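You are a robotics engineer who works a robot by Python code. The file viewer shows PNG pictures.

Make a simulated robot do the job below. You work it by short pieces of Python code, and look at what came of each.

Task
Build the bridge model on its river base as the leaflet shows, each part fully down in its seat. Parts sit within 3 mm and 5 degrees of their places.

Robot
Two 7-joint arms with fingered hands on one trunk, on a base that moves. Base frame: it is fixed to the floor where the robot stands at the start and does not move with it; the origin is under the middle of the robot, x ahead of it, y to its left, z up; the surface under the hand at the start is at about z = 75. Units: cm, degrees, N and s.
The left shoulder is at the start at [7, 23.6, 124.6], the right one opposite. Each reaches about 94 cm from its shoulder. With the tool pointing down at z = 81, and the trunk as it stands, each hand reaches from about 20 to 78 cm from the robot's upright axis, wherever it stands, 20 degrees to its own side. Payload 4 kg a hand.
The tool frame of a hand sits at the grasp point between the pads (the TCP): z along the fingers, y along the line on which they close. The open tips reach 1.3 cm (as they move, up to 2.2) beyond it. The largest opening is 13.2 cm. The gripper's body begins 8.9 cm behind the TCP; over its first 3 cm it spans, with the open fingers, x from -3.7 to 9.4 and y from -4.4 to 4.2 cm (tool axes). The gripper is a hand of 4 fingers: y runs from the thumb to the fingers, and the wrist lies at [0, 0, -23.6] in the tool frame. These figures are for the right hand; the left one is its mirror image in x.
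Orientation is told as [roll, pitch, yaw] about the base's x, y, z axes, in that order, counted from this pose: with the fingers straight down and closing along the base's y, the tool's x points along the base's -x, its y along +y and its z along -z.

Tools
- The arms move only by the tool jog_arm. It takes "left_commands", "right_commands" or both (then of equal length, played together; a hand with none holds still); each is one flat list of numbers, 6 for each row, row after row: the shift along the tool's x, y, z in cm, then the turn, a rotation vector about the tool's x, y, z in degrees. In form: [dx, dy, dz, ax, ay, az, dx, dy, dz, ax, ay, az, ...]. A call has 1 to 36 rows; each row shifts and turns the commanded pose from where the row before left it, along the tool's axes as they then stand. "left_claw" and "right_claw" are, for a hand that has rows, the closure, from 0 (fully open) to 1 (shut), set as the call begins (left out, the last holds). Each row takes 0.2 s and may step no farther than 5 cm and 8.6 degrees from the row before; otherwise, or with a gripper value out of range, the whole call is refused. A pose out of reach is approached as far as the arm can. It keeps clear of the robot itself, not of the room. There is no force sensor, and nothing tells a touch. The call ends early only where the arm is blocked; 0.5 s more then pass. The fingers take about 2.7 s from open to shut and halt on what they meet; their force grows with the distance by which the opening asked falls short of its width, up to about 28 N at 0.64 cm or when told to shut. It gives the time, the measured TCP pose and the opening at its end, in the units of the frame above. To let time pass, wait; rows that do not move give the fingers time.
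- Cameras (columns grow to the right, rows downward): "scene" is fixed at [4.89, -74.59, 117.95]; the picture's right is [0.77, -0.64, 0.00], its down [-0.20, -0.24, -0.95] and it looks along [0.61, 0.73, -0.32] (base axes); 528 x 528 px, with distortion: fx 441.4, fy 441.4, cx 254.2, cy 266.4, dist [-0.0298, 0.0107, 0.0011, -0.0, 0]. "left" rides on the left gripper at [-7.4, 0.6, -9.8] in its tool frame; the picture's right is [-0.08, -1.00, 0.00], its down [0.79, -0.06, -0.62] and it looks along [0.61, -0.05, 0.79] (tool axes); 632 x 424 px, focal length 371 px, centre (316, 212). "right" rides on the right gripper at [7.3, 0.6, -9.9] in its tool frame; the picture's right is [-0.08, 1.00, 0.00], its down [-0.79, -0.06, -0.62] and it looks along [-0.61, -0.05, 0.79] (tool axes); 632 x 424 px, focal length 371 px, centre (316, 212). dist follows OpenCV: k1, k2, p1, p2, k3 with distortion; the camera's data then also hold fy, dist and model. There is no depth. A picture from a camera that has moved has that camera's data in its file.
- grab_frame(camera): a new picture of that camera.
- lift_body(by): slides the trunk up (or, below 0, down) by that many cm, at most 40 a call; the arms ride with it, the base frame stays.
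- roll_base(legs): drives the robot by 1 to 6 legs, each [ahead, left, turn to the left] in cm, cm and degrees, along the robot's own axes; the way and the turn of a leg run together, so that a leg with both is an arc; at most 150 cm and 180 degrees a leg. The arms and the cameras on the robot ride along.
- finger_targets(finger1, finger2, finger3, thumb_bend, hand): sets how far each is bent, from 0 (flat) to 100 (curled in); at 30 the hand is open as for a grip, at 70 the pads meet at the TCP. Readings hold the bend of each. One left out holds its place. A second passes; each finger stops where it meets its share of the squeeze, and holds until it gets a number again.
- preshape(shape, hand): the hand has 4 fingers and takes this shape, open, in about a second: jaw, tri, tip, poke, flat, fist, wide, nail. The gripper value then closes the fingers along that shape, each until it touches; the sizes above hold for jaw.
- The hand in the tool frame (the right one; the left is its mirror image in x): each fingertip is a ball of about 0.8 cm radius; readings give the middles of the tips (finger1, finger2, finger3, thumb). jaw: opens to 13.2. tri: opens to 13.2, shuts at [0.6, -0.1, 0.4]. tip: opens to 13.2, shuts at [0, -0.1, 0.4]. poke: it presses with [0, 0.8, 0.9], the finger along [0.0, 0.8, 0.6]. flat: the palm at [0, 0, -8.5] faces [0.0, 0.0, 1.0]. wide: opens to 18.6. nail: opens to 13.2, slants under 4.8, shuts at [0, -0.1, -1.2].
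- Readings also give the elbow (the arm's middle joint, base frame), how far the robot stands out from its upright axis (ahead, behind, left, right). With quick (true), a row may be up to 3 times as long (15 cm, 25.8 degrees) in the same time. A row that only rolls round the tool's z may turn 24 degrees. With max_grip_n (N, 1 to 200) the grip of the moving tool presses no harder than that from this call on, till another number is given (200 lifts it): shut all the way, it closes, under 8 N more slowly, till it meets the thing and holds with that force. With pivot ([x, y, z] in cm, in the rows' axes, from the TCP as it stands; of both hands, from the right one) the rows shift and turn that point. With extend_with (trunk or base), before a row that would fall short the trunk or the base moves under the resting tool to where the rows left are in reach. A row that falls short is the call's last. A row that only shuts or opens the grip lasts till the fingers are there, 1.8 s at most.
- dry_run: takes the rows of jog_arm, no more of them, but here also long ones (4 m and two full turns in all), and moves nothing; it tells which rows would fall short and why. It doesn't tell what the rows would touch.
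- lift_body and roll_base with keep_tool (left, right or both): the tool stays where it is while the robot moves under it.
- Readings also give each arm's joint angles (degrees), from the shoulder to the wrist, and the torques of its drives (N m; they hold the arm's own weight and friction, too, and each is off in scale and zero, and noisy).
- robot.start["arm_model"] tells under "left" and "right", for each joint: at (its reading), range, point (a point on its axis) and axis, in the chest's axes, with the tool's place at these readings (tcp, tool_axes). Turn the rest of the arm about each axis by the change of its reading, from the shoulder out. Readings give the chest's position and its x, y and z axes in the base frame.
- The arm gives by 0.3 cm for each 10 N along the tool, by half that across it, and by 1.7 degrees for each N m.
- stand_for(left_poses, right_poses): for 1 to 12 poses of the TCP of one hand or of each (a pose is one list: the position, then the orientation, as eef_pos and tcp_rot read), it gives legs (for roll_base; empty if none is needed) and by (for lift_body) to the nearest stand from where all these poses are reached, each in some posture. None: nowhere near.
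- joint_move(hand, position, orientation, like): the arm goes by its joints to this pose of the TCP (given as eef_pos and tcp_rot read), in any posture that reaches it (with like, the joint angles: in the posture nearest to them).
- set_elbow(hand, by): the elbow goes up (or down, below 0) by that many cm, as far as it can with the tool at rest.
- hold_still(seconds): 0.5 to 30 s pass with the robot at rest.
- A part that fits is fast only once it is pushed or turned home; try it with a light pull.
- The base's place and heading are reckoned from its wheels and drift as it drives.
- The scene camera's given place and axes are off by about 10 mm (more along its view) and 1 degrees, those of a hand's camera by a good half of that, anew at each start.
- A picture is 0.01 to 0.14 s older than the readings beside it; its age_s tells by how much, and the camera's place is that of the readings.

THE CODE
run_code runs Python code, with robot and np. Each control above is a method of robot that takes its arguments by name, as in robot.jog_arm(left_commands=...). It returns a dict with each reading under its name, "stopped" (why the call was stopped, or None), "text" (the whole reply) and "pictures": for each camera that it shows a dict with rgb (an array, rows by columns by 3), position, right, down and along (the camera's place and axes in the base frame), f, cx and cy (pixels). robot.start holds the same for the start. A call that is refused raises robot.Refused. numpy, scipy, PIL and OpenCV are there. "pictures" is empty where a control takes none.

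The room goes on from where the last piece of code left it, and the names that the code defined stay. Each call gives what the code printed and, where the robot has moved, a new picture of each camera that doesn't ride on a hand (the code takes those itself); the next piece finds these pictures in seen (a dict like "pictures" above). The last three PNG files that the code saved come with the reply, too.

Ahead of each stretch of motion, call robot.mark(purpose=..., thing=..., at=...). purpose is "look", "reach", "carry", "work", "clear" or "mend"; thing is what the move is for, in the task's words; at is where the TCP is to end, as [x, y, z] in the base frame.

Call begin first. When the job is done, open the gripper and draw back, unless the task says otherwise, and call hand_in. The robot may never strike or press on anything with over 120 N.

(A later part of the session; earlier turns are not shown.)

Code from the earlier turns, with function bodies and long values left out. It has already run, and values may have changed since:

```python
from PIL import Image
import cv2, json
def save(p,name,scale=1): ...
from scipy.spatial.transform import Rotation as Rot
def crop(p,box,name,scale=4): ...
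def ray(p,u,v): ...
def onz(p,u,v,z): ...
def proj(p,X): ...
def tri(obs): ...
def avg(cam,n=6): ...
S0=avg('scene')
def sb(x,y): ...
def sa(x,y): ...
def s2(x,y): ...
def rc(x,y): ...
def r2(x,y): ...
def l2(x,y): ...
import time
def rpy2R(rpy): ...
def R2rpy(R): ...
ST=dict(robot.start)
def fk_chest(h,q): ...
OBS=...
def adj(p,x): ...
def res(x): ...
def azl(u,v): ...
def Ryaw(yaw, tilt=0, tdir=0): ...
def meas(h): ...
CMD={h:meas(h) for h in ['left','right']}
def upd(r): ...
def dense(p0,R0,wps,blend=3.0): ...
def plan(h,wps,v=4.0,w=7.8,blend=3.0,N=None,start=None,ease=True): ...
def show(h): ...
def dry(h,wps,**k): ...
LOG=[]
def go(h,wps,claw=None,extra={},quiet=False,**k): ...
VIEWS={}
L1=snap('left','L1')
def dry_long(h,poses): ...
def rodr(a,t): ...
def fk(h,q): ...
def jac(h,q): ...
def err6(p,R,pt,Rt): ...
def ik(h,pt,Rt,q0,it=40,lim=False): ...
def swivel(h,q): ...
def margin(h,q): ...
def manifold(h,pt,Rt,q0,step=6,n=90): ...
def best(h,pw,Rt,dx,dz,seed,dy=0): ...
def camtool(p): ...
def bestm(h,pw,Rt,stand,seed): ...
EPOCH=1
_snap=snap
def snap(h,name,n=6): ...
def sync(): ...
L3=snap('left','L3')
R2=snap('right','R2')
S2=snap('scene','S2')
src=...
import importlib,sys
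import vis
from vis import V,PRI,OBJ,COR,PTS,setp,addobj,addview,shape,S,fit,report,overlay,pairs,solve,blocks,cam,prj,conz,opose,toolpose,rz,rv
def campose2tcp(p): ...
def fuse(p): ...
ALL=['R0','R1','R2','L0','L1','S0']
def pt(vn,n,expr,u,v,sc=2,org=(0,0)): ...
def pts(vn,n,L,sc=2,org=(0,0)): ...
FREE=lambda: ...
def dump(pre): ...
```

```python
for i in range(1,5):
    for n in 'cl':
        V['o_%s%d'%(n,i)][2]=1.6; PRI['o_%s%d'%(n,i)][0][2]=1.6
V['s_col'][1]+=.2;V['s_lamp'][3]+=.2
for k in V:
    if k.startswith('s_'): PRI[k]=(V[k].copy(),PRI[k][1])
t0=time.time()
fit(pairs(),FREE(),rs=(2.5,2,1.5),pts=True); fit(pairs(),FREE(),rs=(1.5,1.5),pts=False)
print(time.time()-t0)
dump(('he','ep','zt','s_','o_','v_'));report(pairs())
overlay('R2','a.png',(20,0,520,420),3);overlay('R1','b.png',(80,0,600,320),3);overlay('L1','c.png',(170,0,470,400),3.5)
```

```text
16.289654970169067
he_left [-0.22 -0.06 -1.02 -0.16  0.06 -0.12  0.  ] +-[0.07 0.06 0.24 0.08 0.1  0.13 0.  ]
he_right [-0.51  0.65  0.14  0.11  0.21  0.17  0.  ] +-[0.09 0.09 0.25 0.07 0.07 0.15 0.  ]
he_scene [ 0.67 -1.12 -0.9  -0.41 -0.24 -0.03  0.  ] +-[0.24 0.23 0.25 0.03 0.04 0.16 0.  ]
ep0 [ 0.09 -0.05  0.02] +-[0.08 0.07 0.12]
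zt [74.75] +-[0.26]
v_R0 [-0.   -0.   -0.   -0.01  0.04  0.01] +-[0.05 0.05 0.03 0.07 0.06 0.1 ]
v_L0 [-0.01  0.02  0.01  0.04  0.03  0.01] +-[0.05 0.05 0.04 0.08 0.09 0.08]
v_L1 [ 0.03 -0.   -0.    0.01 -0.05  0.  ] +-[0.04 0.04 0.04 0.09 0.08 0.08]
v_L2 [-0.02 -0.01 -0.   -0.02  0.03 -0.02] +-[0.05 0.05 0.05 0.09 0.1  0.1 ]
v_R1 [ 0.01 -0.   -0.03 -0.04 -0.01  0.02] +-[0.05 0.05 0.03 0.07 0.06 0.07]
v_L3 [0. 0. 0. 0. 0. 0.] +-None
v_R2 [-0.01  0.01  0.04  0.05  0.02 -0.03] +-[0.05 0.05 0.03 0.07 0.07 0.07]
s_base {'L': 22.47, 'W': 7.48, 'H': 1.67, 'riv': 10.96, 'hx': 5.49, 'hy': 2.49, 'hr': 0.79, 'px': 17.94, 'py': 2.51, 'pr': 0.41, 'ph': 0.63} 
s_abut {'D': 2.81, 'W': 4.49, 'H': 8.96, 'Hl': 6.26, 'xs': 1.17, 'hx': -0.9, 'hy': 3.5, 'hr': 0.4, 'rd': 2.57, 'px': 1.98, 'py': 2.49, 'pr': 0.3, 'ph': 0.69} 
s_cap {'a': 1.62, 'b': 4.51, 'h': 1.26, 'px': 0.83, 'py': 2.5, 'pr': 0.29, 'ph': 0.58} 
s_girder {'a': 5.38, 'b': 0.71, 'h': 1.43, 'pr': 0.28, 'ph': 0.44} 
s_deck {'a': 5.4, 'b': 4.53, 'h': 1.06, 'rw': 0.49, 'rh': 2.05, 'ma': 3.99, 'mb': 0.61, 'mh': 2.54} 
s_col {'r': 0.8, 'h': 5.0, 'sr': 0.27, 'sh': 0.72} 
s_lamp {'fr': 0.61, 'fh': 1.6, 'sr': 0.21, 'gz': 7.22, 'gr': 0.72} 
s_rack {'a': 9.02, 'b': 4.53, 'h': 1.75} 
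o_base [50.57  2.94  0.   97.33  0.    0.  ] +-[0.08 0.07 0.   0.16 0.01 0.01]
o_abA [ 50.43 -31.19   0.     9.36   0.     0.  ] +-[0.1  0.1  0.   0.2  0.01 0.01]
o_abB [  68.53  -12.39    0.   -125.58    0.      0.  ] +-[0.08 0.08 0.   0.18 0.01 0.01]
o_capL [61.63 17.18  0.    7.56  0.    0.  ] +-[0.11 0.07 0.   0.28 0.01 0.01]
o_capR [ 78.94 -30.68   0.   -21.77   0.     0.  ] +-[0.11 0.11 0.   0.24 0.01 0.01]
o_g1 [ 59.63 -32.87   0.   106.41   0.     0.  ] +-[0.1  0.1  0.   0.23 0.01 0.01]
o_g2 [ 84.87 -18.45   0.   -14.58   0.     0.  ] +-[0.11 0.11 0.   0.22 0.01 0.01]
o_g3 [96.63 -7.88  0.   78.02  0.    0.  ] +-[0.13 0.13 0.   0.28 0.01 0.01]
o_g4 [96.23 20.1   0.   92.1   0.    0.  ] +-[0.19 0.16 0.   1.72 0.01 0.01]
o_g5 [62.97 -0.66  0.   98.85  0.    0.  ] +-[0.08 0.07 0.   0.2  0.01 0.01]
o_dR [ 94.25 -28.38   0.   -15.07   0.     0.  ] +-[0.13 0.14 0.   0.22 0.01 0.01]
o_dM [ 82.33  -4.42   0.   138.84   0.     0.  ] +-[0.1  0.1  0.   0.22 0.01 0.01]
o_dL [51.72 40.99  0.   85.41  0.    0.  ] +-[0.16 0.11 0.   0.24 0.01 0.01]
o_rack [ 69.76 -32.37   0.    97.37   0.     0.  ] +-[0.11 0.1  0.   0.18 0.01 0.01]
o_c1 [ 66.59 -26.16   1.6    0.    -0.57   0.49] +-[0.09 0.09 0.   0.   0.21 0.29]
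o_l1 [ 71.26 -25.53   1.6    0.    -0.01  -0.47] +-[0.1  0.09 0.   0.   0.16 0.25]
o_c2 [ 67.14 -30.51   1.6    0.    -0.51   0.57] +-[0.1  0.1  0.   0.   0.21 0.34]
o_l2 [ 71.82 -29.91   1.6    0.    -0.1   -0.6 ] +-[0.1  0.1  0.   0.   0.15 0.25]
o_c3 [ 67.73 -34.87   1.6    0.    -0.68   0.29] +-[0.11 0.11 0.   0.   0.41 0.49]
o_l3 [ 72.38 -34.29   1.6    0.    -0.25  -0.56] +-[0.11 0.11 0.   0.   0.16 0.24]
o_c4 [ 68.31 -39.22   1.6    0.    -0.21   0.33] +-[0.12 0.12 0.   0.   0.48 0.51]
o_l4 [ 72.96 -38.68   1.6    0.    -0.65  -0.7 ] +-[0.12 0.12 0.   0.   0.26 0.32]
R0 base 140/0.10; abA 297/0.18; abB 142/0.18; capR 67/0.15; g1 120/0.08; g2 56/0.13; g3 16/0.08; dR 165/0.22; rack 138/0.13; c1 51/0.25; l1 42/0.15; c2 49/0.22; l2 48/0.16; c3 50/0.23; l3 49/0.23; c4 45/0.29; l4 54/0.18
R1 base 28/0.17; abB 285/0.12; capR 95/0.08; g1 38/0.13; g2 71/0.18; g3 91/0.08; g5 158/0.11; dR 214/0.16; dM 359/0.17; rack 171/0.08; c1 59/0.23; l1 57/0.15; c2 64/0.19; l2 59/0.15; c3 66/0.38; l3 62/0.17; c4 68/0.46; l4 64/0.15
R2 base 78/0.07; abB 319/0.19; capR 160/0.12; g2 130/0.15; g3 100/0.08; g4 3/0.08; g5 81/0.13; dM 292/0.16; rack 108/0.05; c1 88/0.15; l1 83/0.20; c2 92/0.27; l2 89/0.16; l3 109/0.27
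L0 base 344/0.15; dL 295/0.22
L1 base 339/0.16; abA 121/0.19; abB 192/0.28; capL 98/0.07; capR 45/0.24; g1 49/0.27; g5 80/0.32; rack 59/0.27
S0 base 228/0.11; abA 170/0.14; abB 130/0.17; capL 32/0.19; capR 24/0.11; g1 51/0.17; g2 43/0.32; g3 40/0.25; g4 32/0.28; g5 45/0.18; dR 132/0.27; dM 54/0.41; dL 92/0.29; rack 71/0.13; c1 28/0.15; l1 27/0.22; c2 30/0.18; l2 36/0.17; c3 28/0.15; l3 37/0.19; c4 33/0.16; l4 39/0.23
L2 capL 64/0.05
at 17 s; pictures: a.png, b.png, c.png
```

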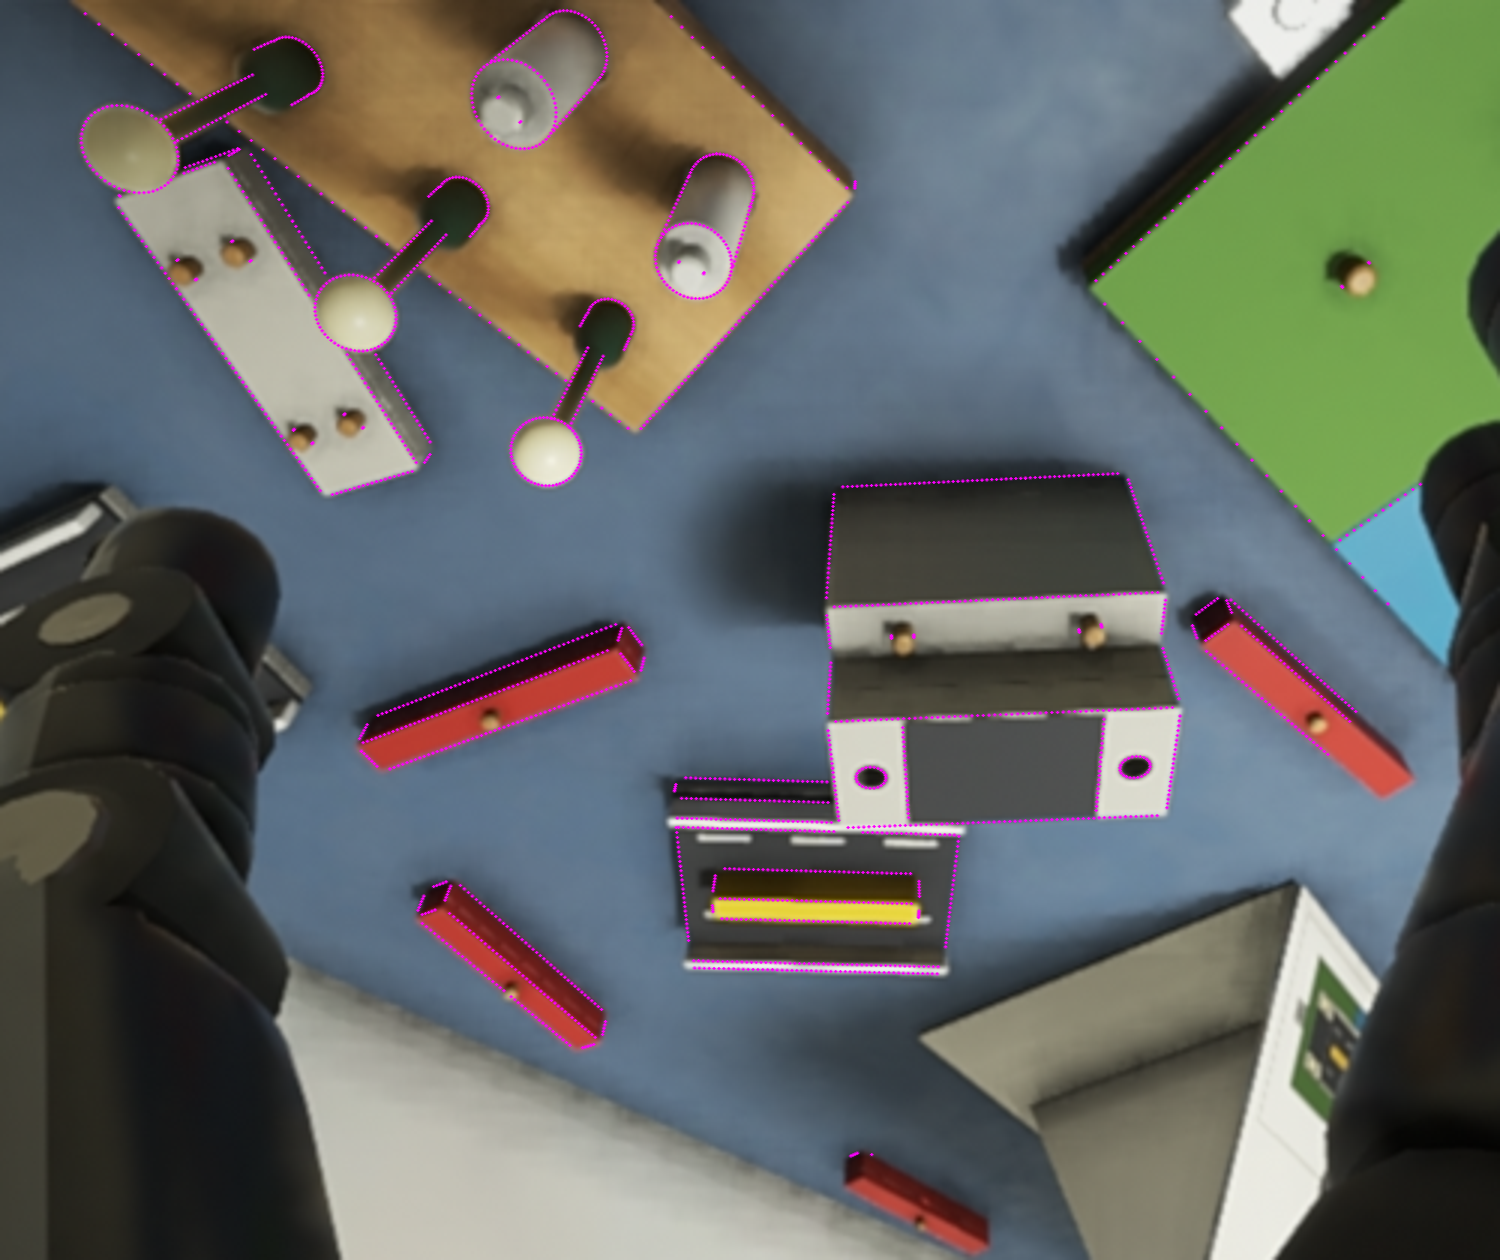

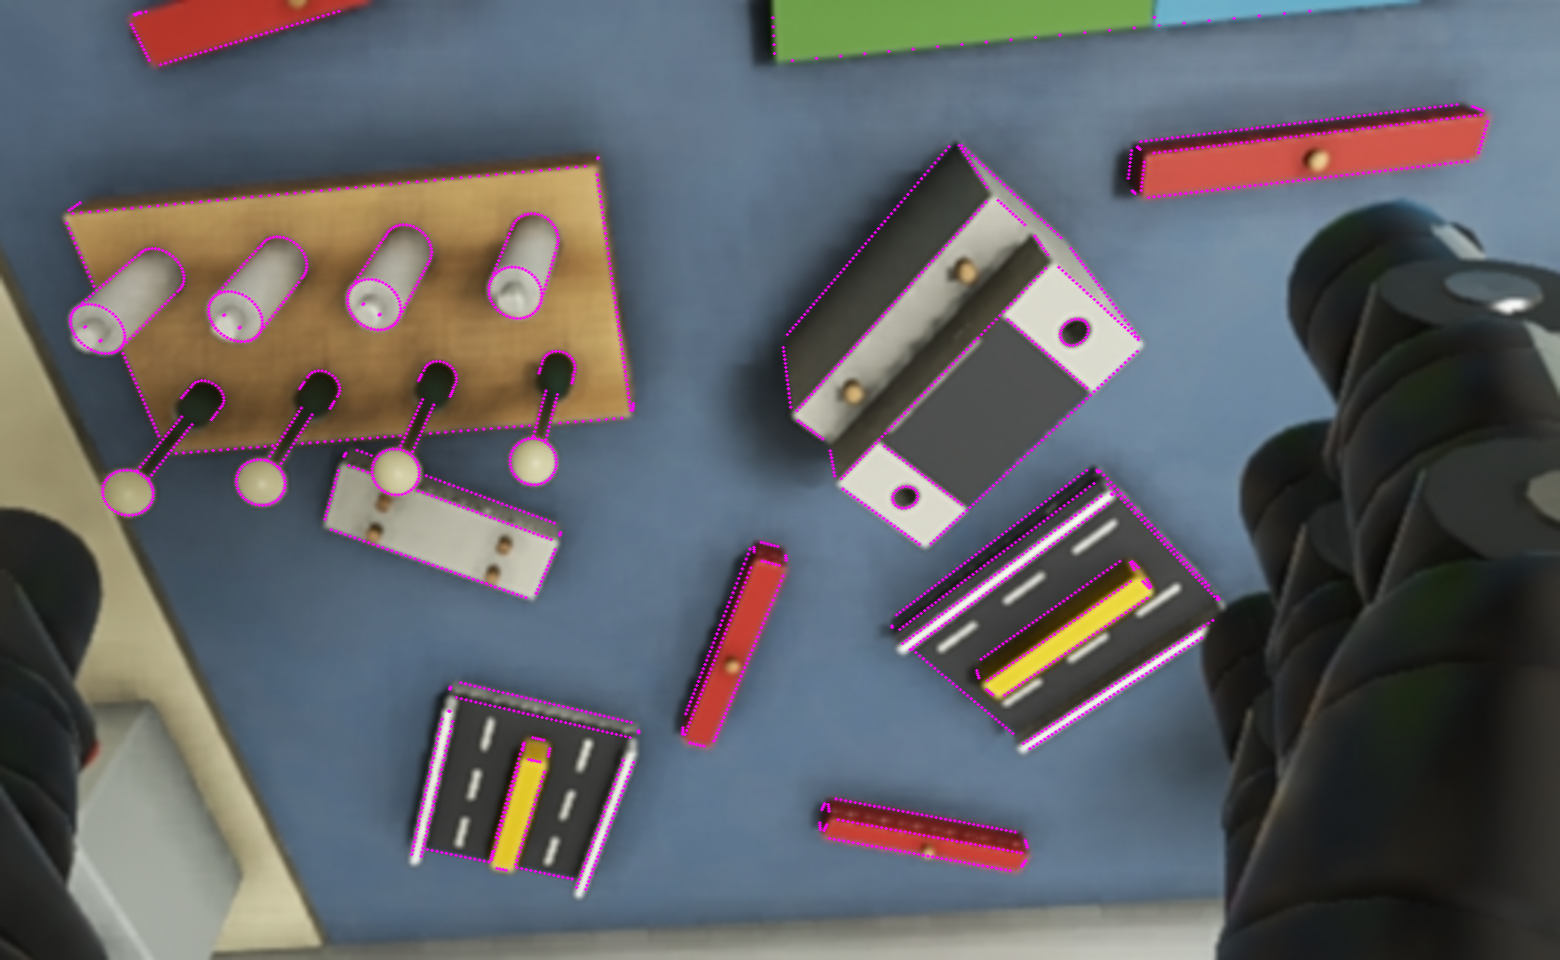

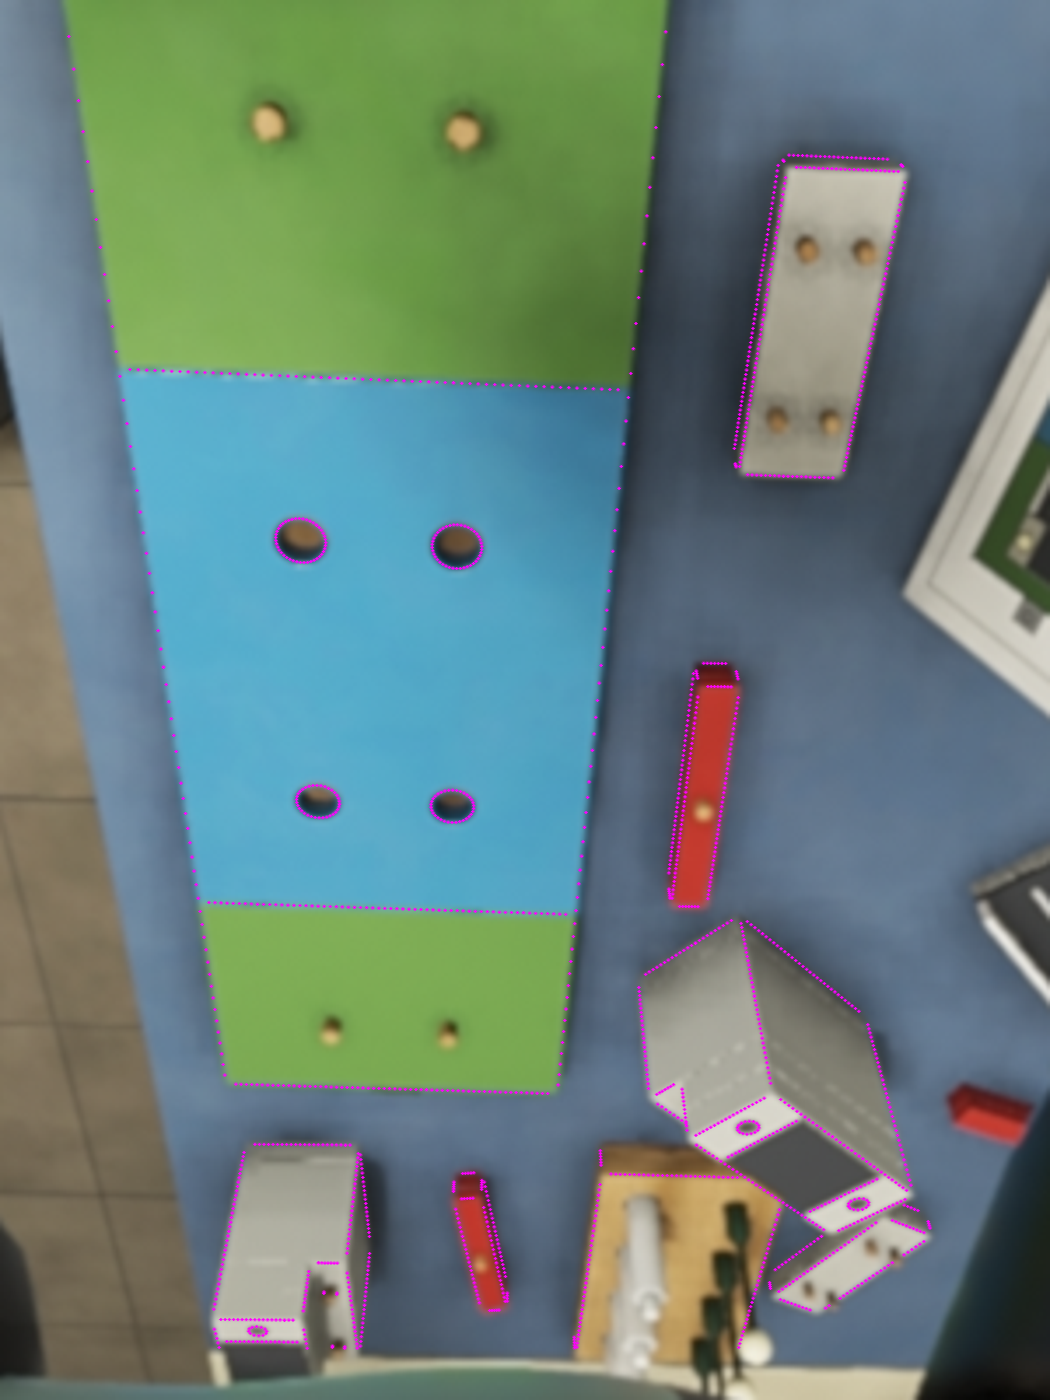

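```python
from scipy.ndimage import map_coordinates
def ctri(obs):
    A=np.zeros((3,3));b=np.zeros(3)
    for vn,u,v in obs:
        o,d=vis.cray(vn,u,v); M=np.eye(3)-np.outer(d,d); A+=M;b+=M@o
    X=np.linalg.solve(A,b); return X,[np.round(prj(cam(vn),X)-[u,v],1) for vn,u,v in obs]
f=lambda vn,u,v,sc:(vn,(u+.5)/sc-.5,(v+.5)/sc-.5)
A,e=ctri([f('L1',857,340,2),f('L2',241,108,2.5),f('R2',906,591,2)]);print(A,e)
B,e=ctri([f('L2',1216,324,2.5),f('L3',678,77,1.5)]);print(B,e)
Cc,e=ctri([f('L2',899,865,2.5),f('L3',410,467,1.5)]);print(Cc,e)
ex=(B-A)/np.linalg.norm(B-A); n=np.cross(ex,Cc-A);n/=np.linalg.norm(n); ey=np.cross(n,ex); print(ex,ey,n,np.linalg.norm(B-A))
LEAF=(A,ex,ey)
def ortho(vn,res=0.05):
    a,b=np.meshgrid(np.arange(0,42,res),np.arange(0,31,res)); X=A+a[...,None]*ex+b[...,None]*ey
    uv=prj(cam(vn),X); g=VIEWS[vn]['rgb'].astype(np.float32).mean(2)
    im=map_coordinates(g,[uv[...,1],uv[...,0]],order=3,cval=0).astype(np.float32); return im
O={vn:ortho(vn) for vn in ['L1','L2','L3']}
Image.fromarray(np.clip(np.vstack([O[k][::-1,::-1] for k in O]),0,255).astype(np.uint8)).resize((630,1395)).save('a.png')
TIES=[]
for vn in ['L1','L3']:
    for i in range(40,580,40):
        for j in range(40,800,40):
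            t=O['L2'][i-24:i+24,j-24:j+24]; s=O[vn][i-36:i+36,j-36:j+36]
            if t.min()<35 or s.min()<35 or t.std()<12: continue
            gx,gy=np.gradient(cv2.GaussianBlur(t,(0,0),2)); ev=np.linalg.eigvalsh([[(gx*gx).mean(),(gx*gy).mean()],[(gx*gy).mean(),(gy*gy).mean()]])
            if ev[0]<1.0: continue
            m=cv2.matchTemplate(s,t,cv2.TM_CCOEFF_NORMED); k=np.unravel_index(m.argmax(),m.shape)
            if m.max()<.93 or min(k)==0 or max(k)==24: continue
            sp=lambda a,b,c:.5*(a-c)/(a-2*b+c)
            di=k[0]-12+sp(*m[k[0]-1:k[0]+2,k[1]]);dj=k[1]-12+sp(*m[k[0],k[1]-1:k[1]+2])
            TIES.append((vn,prj(cam('L2'),A+j*.05*ex+i*.05*ey),prj(cam(vn),A+(j+dj)*.05*ex+(i+di)*.05*ey)))
print([sum(t[0]==v for t in TIES) for v in ['L1','L3']])
setp('leaf',[0,0,0],2.)
def tiefun(vn):
    T=[t for t in TIES if t[0]==vn]
    def f():
        A_,ex_,ey_=LEAF; n0=np.cross(ex_,ey_); l=V['leaf']; nn=n0+ex_*l[1]/50+ey_*l[2]/50; P0=A_+20*ex_+15*ey_+n0*l[0]; r=[]
        C2=cam('L2');q=np.array([t[1] for t in T]);d=np.c_[(q-[315.5,211.5])/370.7,np.ones(len(q))]@C2[1].T
        X=C2[0]+d*(((P0-C2[0])@nn)/(d@nn))[:,None]
        return (prj(cam(vn),X)-np.array([t[2] for t in T])).ravel()
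    return (f,vis.camkeys('L2')+vis.camkeys(vn)+['leaf'],np.ones(2*len(T))/0.4,0.5,('tie',vn))
vis.EXTRA[:]=[tiefun('L1'),tiefun('L3')]
FREE=lambda:list(V)
for G in [2.0,1.0,1.5]:
    vis.GAM=G
    for p in VIEWS.values(): p.pop('fl',None)
    fit(pairs(),FREE(),rs=(1.5,1.5),pts=False)
    print('GAM',G,np.mean(np.minimum(np.abs(np.concatenate([b[0]() for b in blocks(pairs(),False)])),.6)),[np.abs(b[0]()).mean() for b in vis.EXTRA]); dump(('he','ep','zt','s_'))
```

```text
[67.65  8.74 75.16] [array([-0. , -0.1]), array([0.1, 0.9]), array([ 0.3, -0.5])]
[70.06 51.36 74.33] [array([ 0.5, -0. ]), array([-0.7,  0.1])]
[83.39 39.   97.42] [array([-0.1,  0.2]), array([ 0.2, -0.2])]
[ 0.06  1.   -0.02] [ 0.52 -0.01  0.85] [ 0.85 -0.06 -0.52] 42.68880208137357
[19, 77]
GAM 2.0 0.188659870180149 [np.float64(0.04759502182398771), np.float64(0.10875271337591477)]
he_left [-0.25 -0.07 -1.13 -0.17  0.04 -0.14  0.  ] +-[0.06 0.06 0.23 0.08 0.09 0.12 0.  ]
he_right [-0.54  0.63  0.07  0.08  0.23  0.21  0.  ] +-[0.09 0.09 0.23 0.07 0.07 0.12 0.  ]
he_scene [ 0.56 -1.03 -0.79 -0.44 -0.21 -0.12  0.  ] +-[0.23 0.2  0.24 0.04 0.05 0.12 0.  ]
ep0 [ 0.12  0.02 -0.06] +-[0.05 0.06 0.07]
zt [74.77] +-[0.26]
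s_base {'L': 22.47, 'W': 7.47, 'H': 1.69, 'riv': 10.95, 'hx': 5.49, 'hy': 2.5, 'hr': 0.83, 'px': 17.99, 'py': 2.5, 'pr': 0.42, 'ph': 0.63} 
s_abut {'D': 2.8, 'W': 4.49, 'H': 8.98, 'Hl': 6.27, 'xs': 1.16, 'hx': -0.9, 'hy': 3.5, 'hr': 0.43, 'rd': 2.59, 'px': 2.02, 'py': 2.49, 'pr': 0.31, 'ph': 0.69} 
s_cap {'a': 1.6, 'b': 4.5, 'h': 1.27, 'px': 0.81, 'py': 2.5, 'pr': 0.3, 'ph': 0.58} 
s_girder {'a': 5.39, 'b': 0.7, 'h': 1.48, 'pr': 0.28, 'ph': 0.44} 
s_deck {'a': 5.43, 'b': 4.51, 'h': 1.02, 'rw': 0.43, 'rh': 2.06, 'ma': 3.98, 'mb': 0.58, 'mh': 2.53} 
s_col {'r': 0.8, 'h': 5.01, 'sr': 0.27, 'sh': 0.72} 
s_lamp {'fr': 0.63, 'fh': 1.6, 'sr': 0.23, 'gz': 7.23, 'gr': 0.71} 
s_rack {'a': 9.01, 'b': 4.51, 'h': 1.77} 
GAM 1.0 0.21128008013147498 [np.float64(0.04814601767101354), np.float64(0.10874333454350218)]
he_left [-0.25 -0.05 -1.11 -0.15  0.06 -0.15  0.  ] +-[0.06 0.06 0.23 0.08 0.09 0.12 0.  ]
he_right [-0.52  0.64  0.06  0.12  0.2   0.22  0.  ] +-[0.09 0.08 0.23 0.07 0.07 0.12 0.  ]
he_scene [ 0.55 -1.1  -0.79 -0.42 -0.24 -0.11  0.  ] +-[0.22 0.19 0.24 0.03 0.04 0.12 0.  ]
ep0 [ 0.13  0.02 -0.07] +-[0.05 0.05 0.07]
zt [74.79] +-[0.26]
s_base {'L': 22.51, 'W': 7.49, 'H': 1.67, 'riv': 10.97, 'hx': 5.49, 'hy': 2.5, 'hr': 0.8, 'px': 17.97, 'py': 2.51, 'pr': 0.41, 'ph': 0.63} 
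s_abut {'D': 2.81, 'W': 4.5, 'H': 8.97, 'Hl': 6.27, 'xs': 1.17, 'hx': -0.91, 'hy': 3.5, 'hr': 0.4, 'rd': 2.57, 'px': 1.99, 'py': 2.5, 'pr': 0.3, 'ph': 0.69} 
s_cap {'a': 1.62, 'b': 4.52, 'h': 1.26, 'px': 0.83, 'py': 2.5, 'pr': 0.29, 'ph': 0.58} 
s_girder {'a': 5.39, 'b': 0.71, 'h': 1.43, 'pr': 0.28, 'ph': 0.44} 
s_deck {'a': 5.4, 'b': 4.53, 'h': 1.07, 'rw': 0.49, 'rh': 2.06, 'ma': 4.0, 'mb': 0.61, 'mh': 2.54} 
s_col {'r': 0.8, 'h': 5.01, 'sr': 0.27, 'sh': 0.71} 
s_lamp {'fr': 0.61, 'fh': 1.6, 'sr': 0.21, 'gz': 7.24, 'gr': 0.72} 
s_rack {'a': 9.03, 'b': 4.54, 'h': 1.75} 
GAM 1.5 0.19410513016850736 [np.float64(0.04794150396746264), np.float64(0.10875316941164703)]
he_left [-0.24 -0.06 -1.13 -0.16  0.04 -0.14  0.  ] +-[0.06 0.06 0.23 0.08 0.09 0.12 0.  ]
he_right [-0.53  0.63  0.06  0.09  0.22  0.21  0.  ] +-[0.09 0.08 0.23 0.07 0.07 0.12 0.  ]
he_scene [ 0.57 -1.06 -0.79 -0.42 -0.22 -0.11  0.  ] +-[0.22 0.19 0.24 0.04 0.04 0.12 0.  ]
ep0 [ 0.12  0.02 -0.07] +-[0.05 0.05 0.07]
zt [74.78] +-[0.25]
s_base {'L': 22.48, 'W': 7.48, 'H': 1.69, 'riv': 10.96, 'hx': 5.49, 'hy': 2.5, 'hr': 0.82, 'px': 17.99, 'py': 2.5, 'pr': 0.41, 'ph': 0.63} 
s_abut {'D': 2.8, 'W': 4.49, 'H': 8.98, 'Hl': 6.27, 'xs': 1.16, 'hx': -0.9, 'hy': 3.5, 'hr': 0.42, 'rd': 2.58, 'px': 2.0, 'py': 2.49, 'pr': 0.31, 'ph': 0.69} 
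s_cap {'a': 1.61, 'b': 4.5, 'h': 1.27, 'px': 0.82, 'py': 2.5, 'pr': 0.29, 'ph': 0.58} 
s_girder {'a': 5.4, 'b': 0.7, 'h': 1.47, 'pr': 0.28, 'ph': 0.44} 
s_deck {'a': 5.42, 'b': 4.52, 'h': 1.05, 'rw': 0.46, 'rh': 2.07, 'ma': 3.99, 'mb': 0.59, 'mh': 2.55} 
s_col {'r': 0.8, 'h': 5.01, 'sr': 0.27, 'sh': 0.72} 
s_lamp {'fr': 0.62, 'fh': 1.6, 'sr': 0.22, 'gz': 7.24, 'gr': 0.71} 
s_rack {'a': 9.02, 'b': 4.52, 'h': 1.76}
at 17 s; pictures: a.png
```

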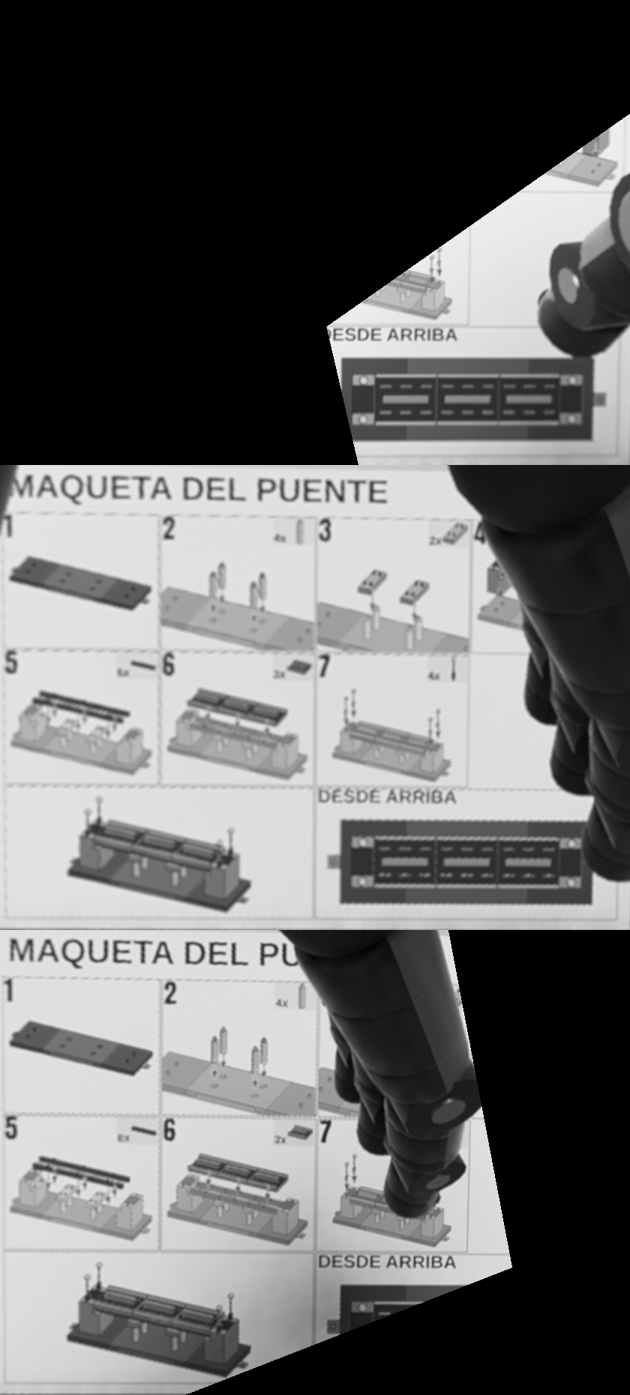

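```python
vis.GAM=2.2
for p in VIEWS.values(): p.pop('fl',None)
def sphere_marks(vn,X,r,n=60):
    c=cam(vn)[0]; d=c-X;D=np.linalg.norm(d);d/=D;e1=np.cross(d,[.3,.1,1]);e1/=np.linalg.norm(e1);e2=np.cross(d,e1);a=np.linspace(0,2*np.pi,n,endpoint=False)[:,None]
    return X+d*r*r/D+r*np.sqrt(1-r*r/D/D)*(e1*np.cos(a)+e2*np.sin(a))
def tipmarks(vn,w=None,r=.8):
    w=w or vn; t,R=toolpose(w); return [sphere_marks(vn,t+R@q,r) for q in VIEWS[w]['tips']]
def montage(names,out,cols=2):
    ims=[Image.open(n) for n in names]; W=max(i.width for i in ims);H=max(i.height for i in ims); rows=(len(ims)+cols-1)//cols
    M=Image.new('RGB',(W*cols,H*rows))
    for k,i in enumerate(ims): M.paste(i,(k%cols*W,k//cols*H))
    M.save(out)
import os; os.makedirs('/tmp/t',exist_ok=True)
overlay('R1','/tmp/t/1.png',(0,150,140,290),4,[],tipmarks('R1'));overlay('R1','/tmp/t/2.png',(480,50,620,190),4,[],tipmarks('R1'))
overlay('L1','/tmp/t/3.png',(20,60,160,200),4,[],tipmarks('L1'));overlay('L1','/tmp/t/4.png',(470,150,610,290),4,[],tipmarks('L1'))
montage(['/tmp/t/%d.png'%i for i in (1,2,3,4)],'a.png')
overlay('S2','b.png',(240,190,380,280),9,[],tipmarks('S2','R2'))
```

```text
at 17 s; pictures: 4.png, a.png, b.png
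```

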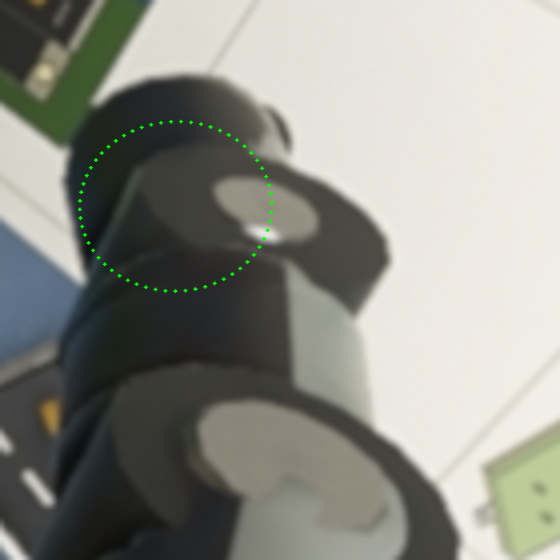

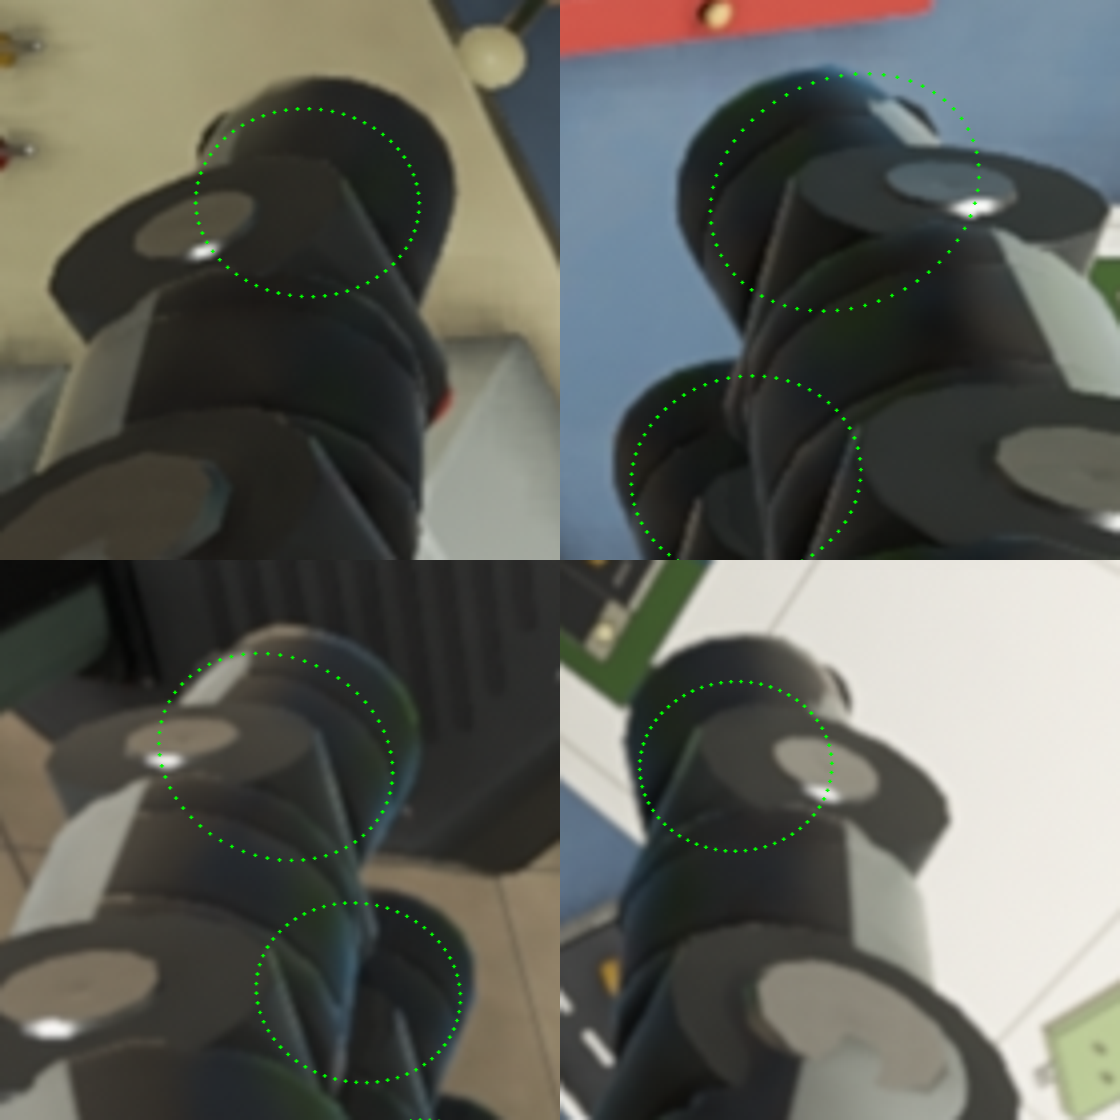

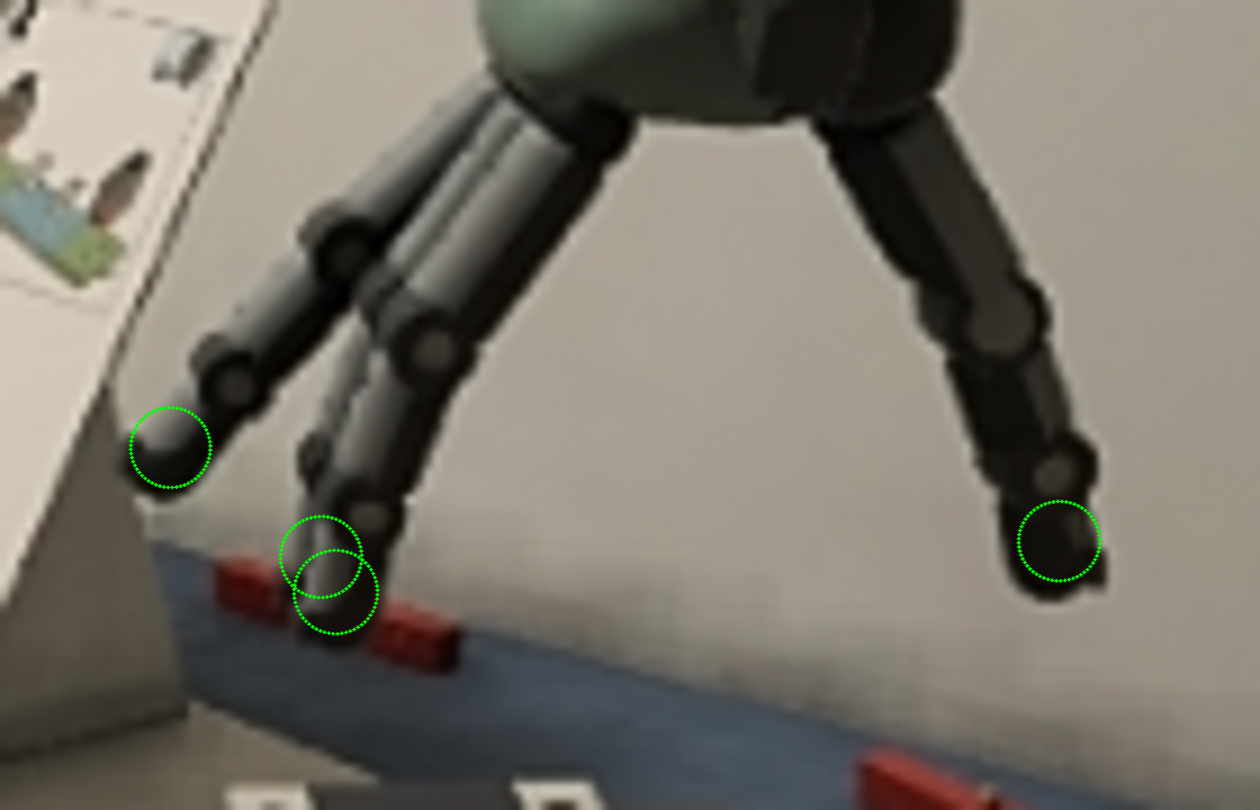

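```python
PRI['zt']=(np.array([75.0]),np.array([0.03]))
fit(pairs(),FREE(),rs=(1.5,1.5),pts=False); dump(('he','zt','o_c','o_base'))
def go2(wl,wr,cl=None,cr=None,extra={},dryrun=False,kl={},kr={}):
    N=max(len(plan('left',wl,**kl)[0]),len(plan('right',wr,**kr)[0]))
    a={};ends={}
    for h,w,c,k in [('left',wl,cl,kl),('right',wr,cr,kr)]:
        rows,ends[h]=plan(h,w,N=N,**k); a[h+'_commands']=rows.ravel().tolist()
        if c is not None and not dryrun: a[h+'_claw']=c
    if dryrun: print(N,robot.dry_run(**a)['text']); return
    r=upd(robot.jog_arm(**a,**extra)); CMD.update(ends); LOG.append(r['text'])
    if r['stopped']: print('STOPPED',r['stopped'],r['text'])
    show('left');show('right')
def snap(h,name,n=6,pair=None):
    p=_snap(h,name,n); p['epoch']=EPOCH; fuse(p); addview(p,0.04,0.08)
    if pair: p['pair']=pair
    return p
def W(n,X):
    t,R=opose(n); return t+R@np.array(X,float)
c1=W('c1',[0,0,3.7]); print(c1)
wl=[([57,28,92],Ryaw(140,20,-40)),([55,23,86],Ryaw(92,20,-88))]; wr=[([c1[0],c1[1],87.5],Ryaw(56))]
go2(wl,wr,dryrun=True)
```

```text
he_left [-0.23 -0.05 -1.31 -0.17  0.06 -0.17  0.  ] +-[0.06 0.05 0.08 0.08 0.09 0.11 0.  ]
he_right [-0.55  0.63 -0.13  0.08  0.23  0.18  0.  ] +-[0.08 0.09 0.07 0.07 0.07 0.12 0.  ]
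he_scene [ 0.63 -1.02 -0.6  -0.43 -0.21 -0.09  0.  ] +-[0.21 0.2  0.12 0.04 0.05 0.11 0.  ]
zt [75.] +-[0.03]
o_base [50.6   2.99  0.   97.31  0.    0.  ] +-[0.06 0.06 0.   0.11 0.01 0.01]
o_capL [61.68 17.25  0.    7.54  0.    0.  ] +-[0.05 0.05 0.   0.24 0.01 0.01]
o_capR [ 78.95 -30.65   0.   -21.76   0.     0.  ] +-[0.1  0.1  0.   0.21 0.01 0.01]
o_c1 [ 66.58 -26.14   1.6    0.    -0.66   0.79] +-[0.09 0.09 0.   0.   0.22 0.28]
o_c2 [ 67.13 -30.5    1.6    0.    -0.6    0.81] +-[0.1  0.09 0.   0.   0.24 0.37]
o_c3 [ 67.72 -34.86   1.6    0.    -0.75   0.47] +-[0.11 0.1  0.   0.   0.42 0.49]
o_c4 [ 68.29 -39.23   1.6    0.    -0.62   0.48] +-[0.11 0.11 0.   0.   0.48 0.52]
[ 66.63 -26.09  80.3 ]
15 every row is in reach
left fingertips at the last pose, as now bent (base frame): [[47.5, 24.6, 84.6], [47.6, 22.5, 85.4], [47.7, 20.3, 86.2], [62.6, 23.1, 85.5]]
right fingertips at the last pose, as now bent (base frame): [[59.2, -23.9, 87.0], [60.5, -22.0, 87.0], [59.4, -18.5, 88.7], [72.9, -30.3, 87.1]]
at 17 s; pictures: scene
```

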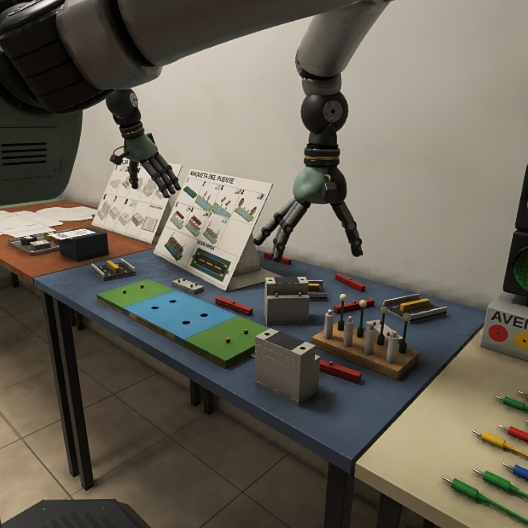

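```python
robot.mark(purpose="reach",thing="first column",at=[66.6,-26.1,81])
upd(robot.preshape(shape='tip',hand='right'))
go2(wl,wr,cr=0.77)
print(ST['right_fingertips'],ST['right_bend'])
R3=snap('right','R3');L4=snap('left','L4'); S3=snap('scene','S3')
overlay('R3','a.png',None,2,['c1','c2','l1','l2','rack','abB','g2'],tipmarks('R3'))
overlay('L4','b.png',None,2,['base','abA','abB','g5'])
crop(S3,(250,190,430,380),'c.png',6)
```

```text
left pos [54.77 22.83 85.94] rot [ 0.1 20.2 92.1] w 13.19 | err [-0.23 -0.17 -0.06] [-0.2   0.09  0.07] q [ 102.   51. -124.  120.  -47.    5.  -29.] elb [ 39.  54. 128.] t 20.9
right pos [ 66.63 -25.97  87.51] rot [ 0.2 -0.1 56. ] w 3.03 | err [-0.    0.12  0.01] [0.19 0.11 0.  ] q [ 109.   56. -127.  107.  -67.    4.    0.] elb [ 48. -45. 130.] t 20.9
[[2.34, 10.15, -1.2], [0.0, 2.33, 0.55], [-2.39, 9.95, -0.89], [0.02, -2.48, 0.33]] [1.0, 61.0, 4.0, 60.0]
at 21 s; pictures: scene, a.png, b.png, c.png
```

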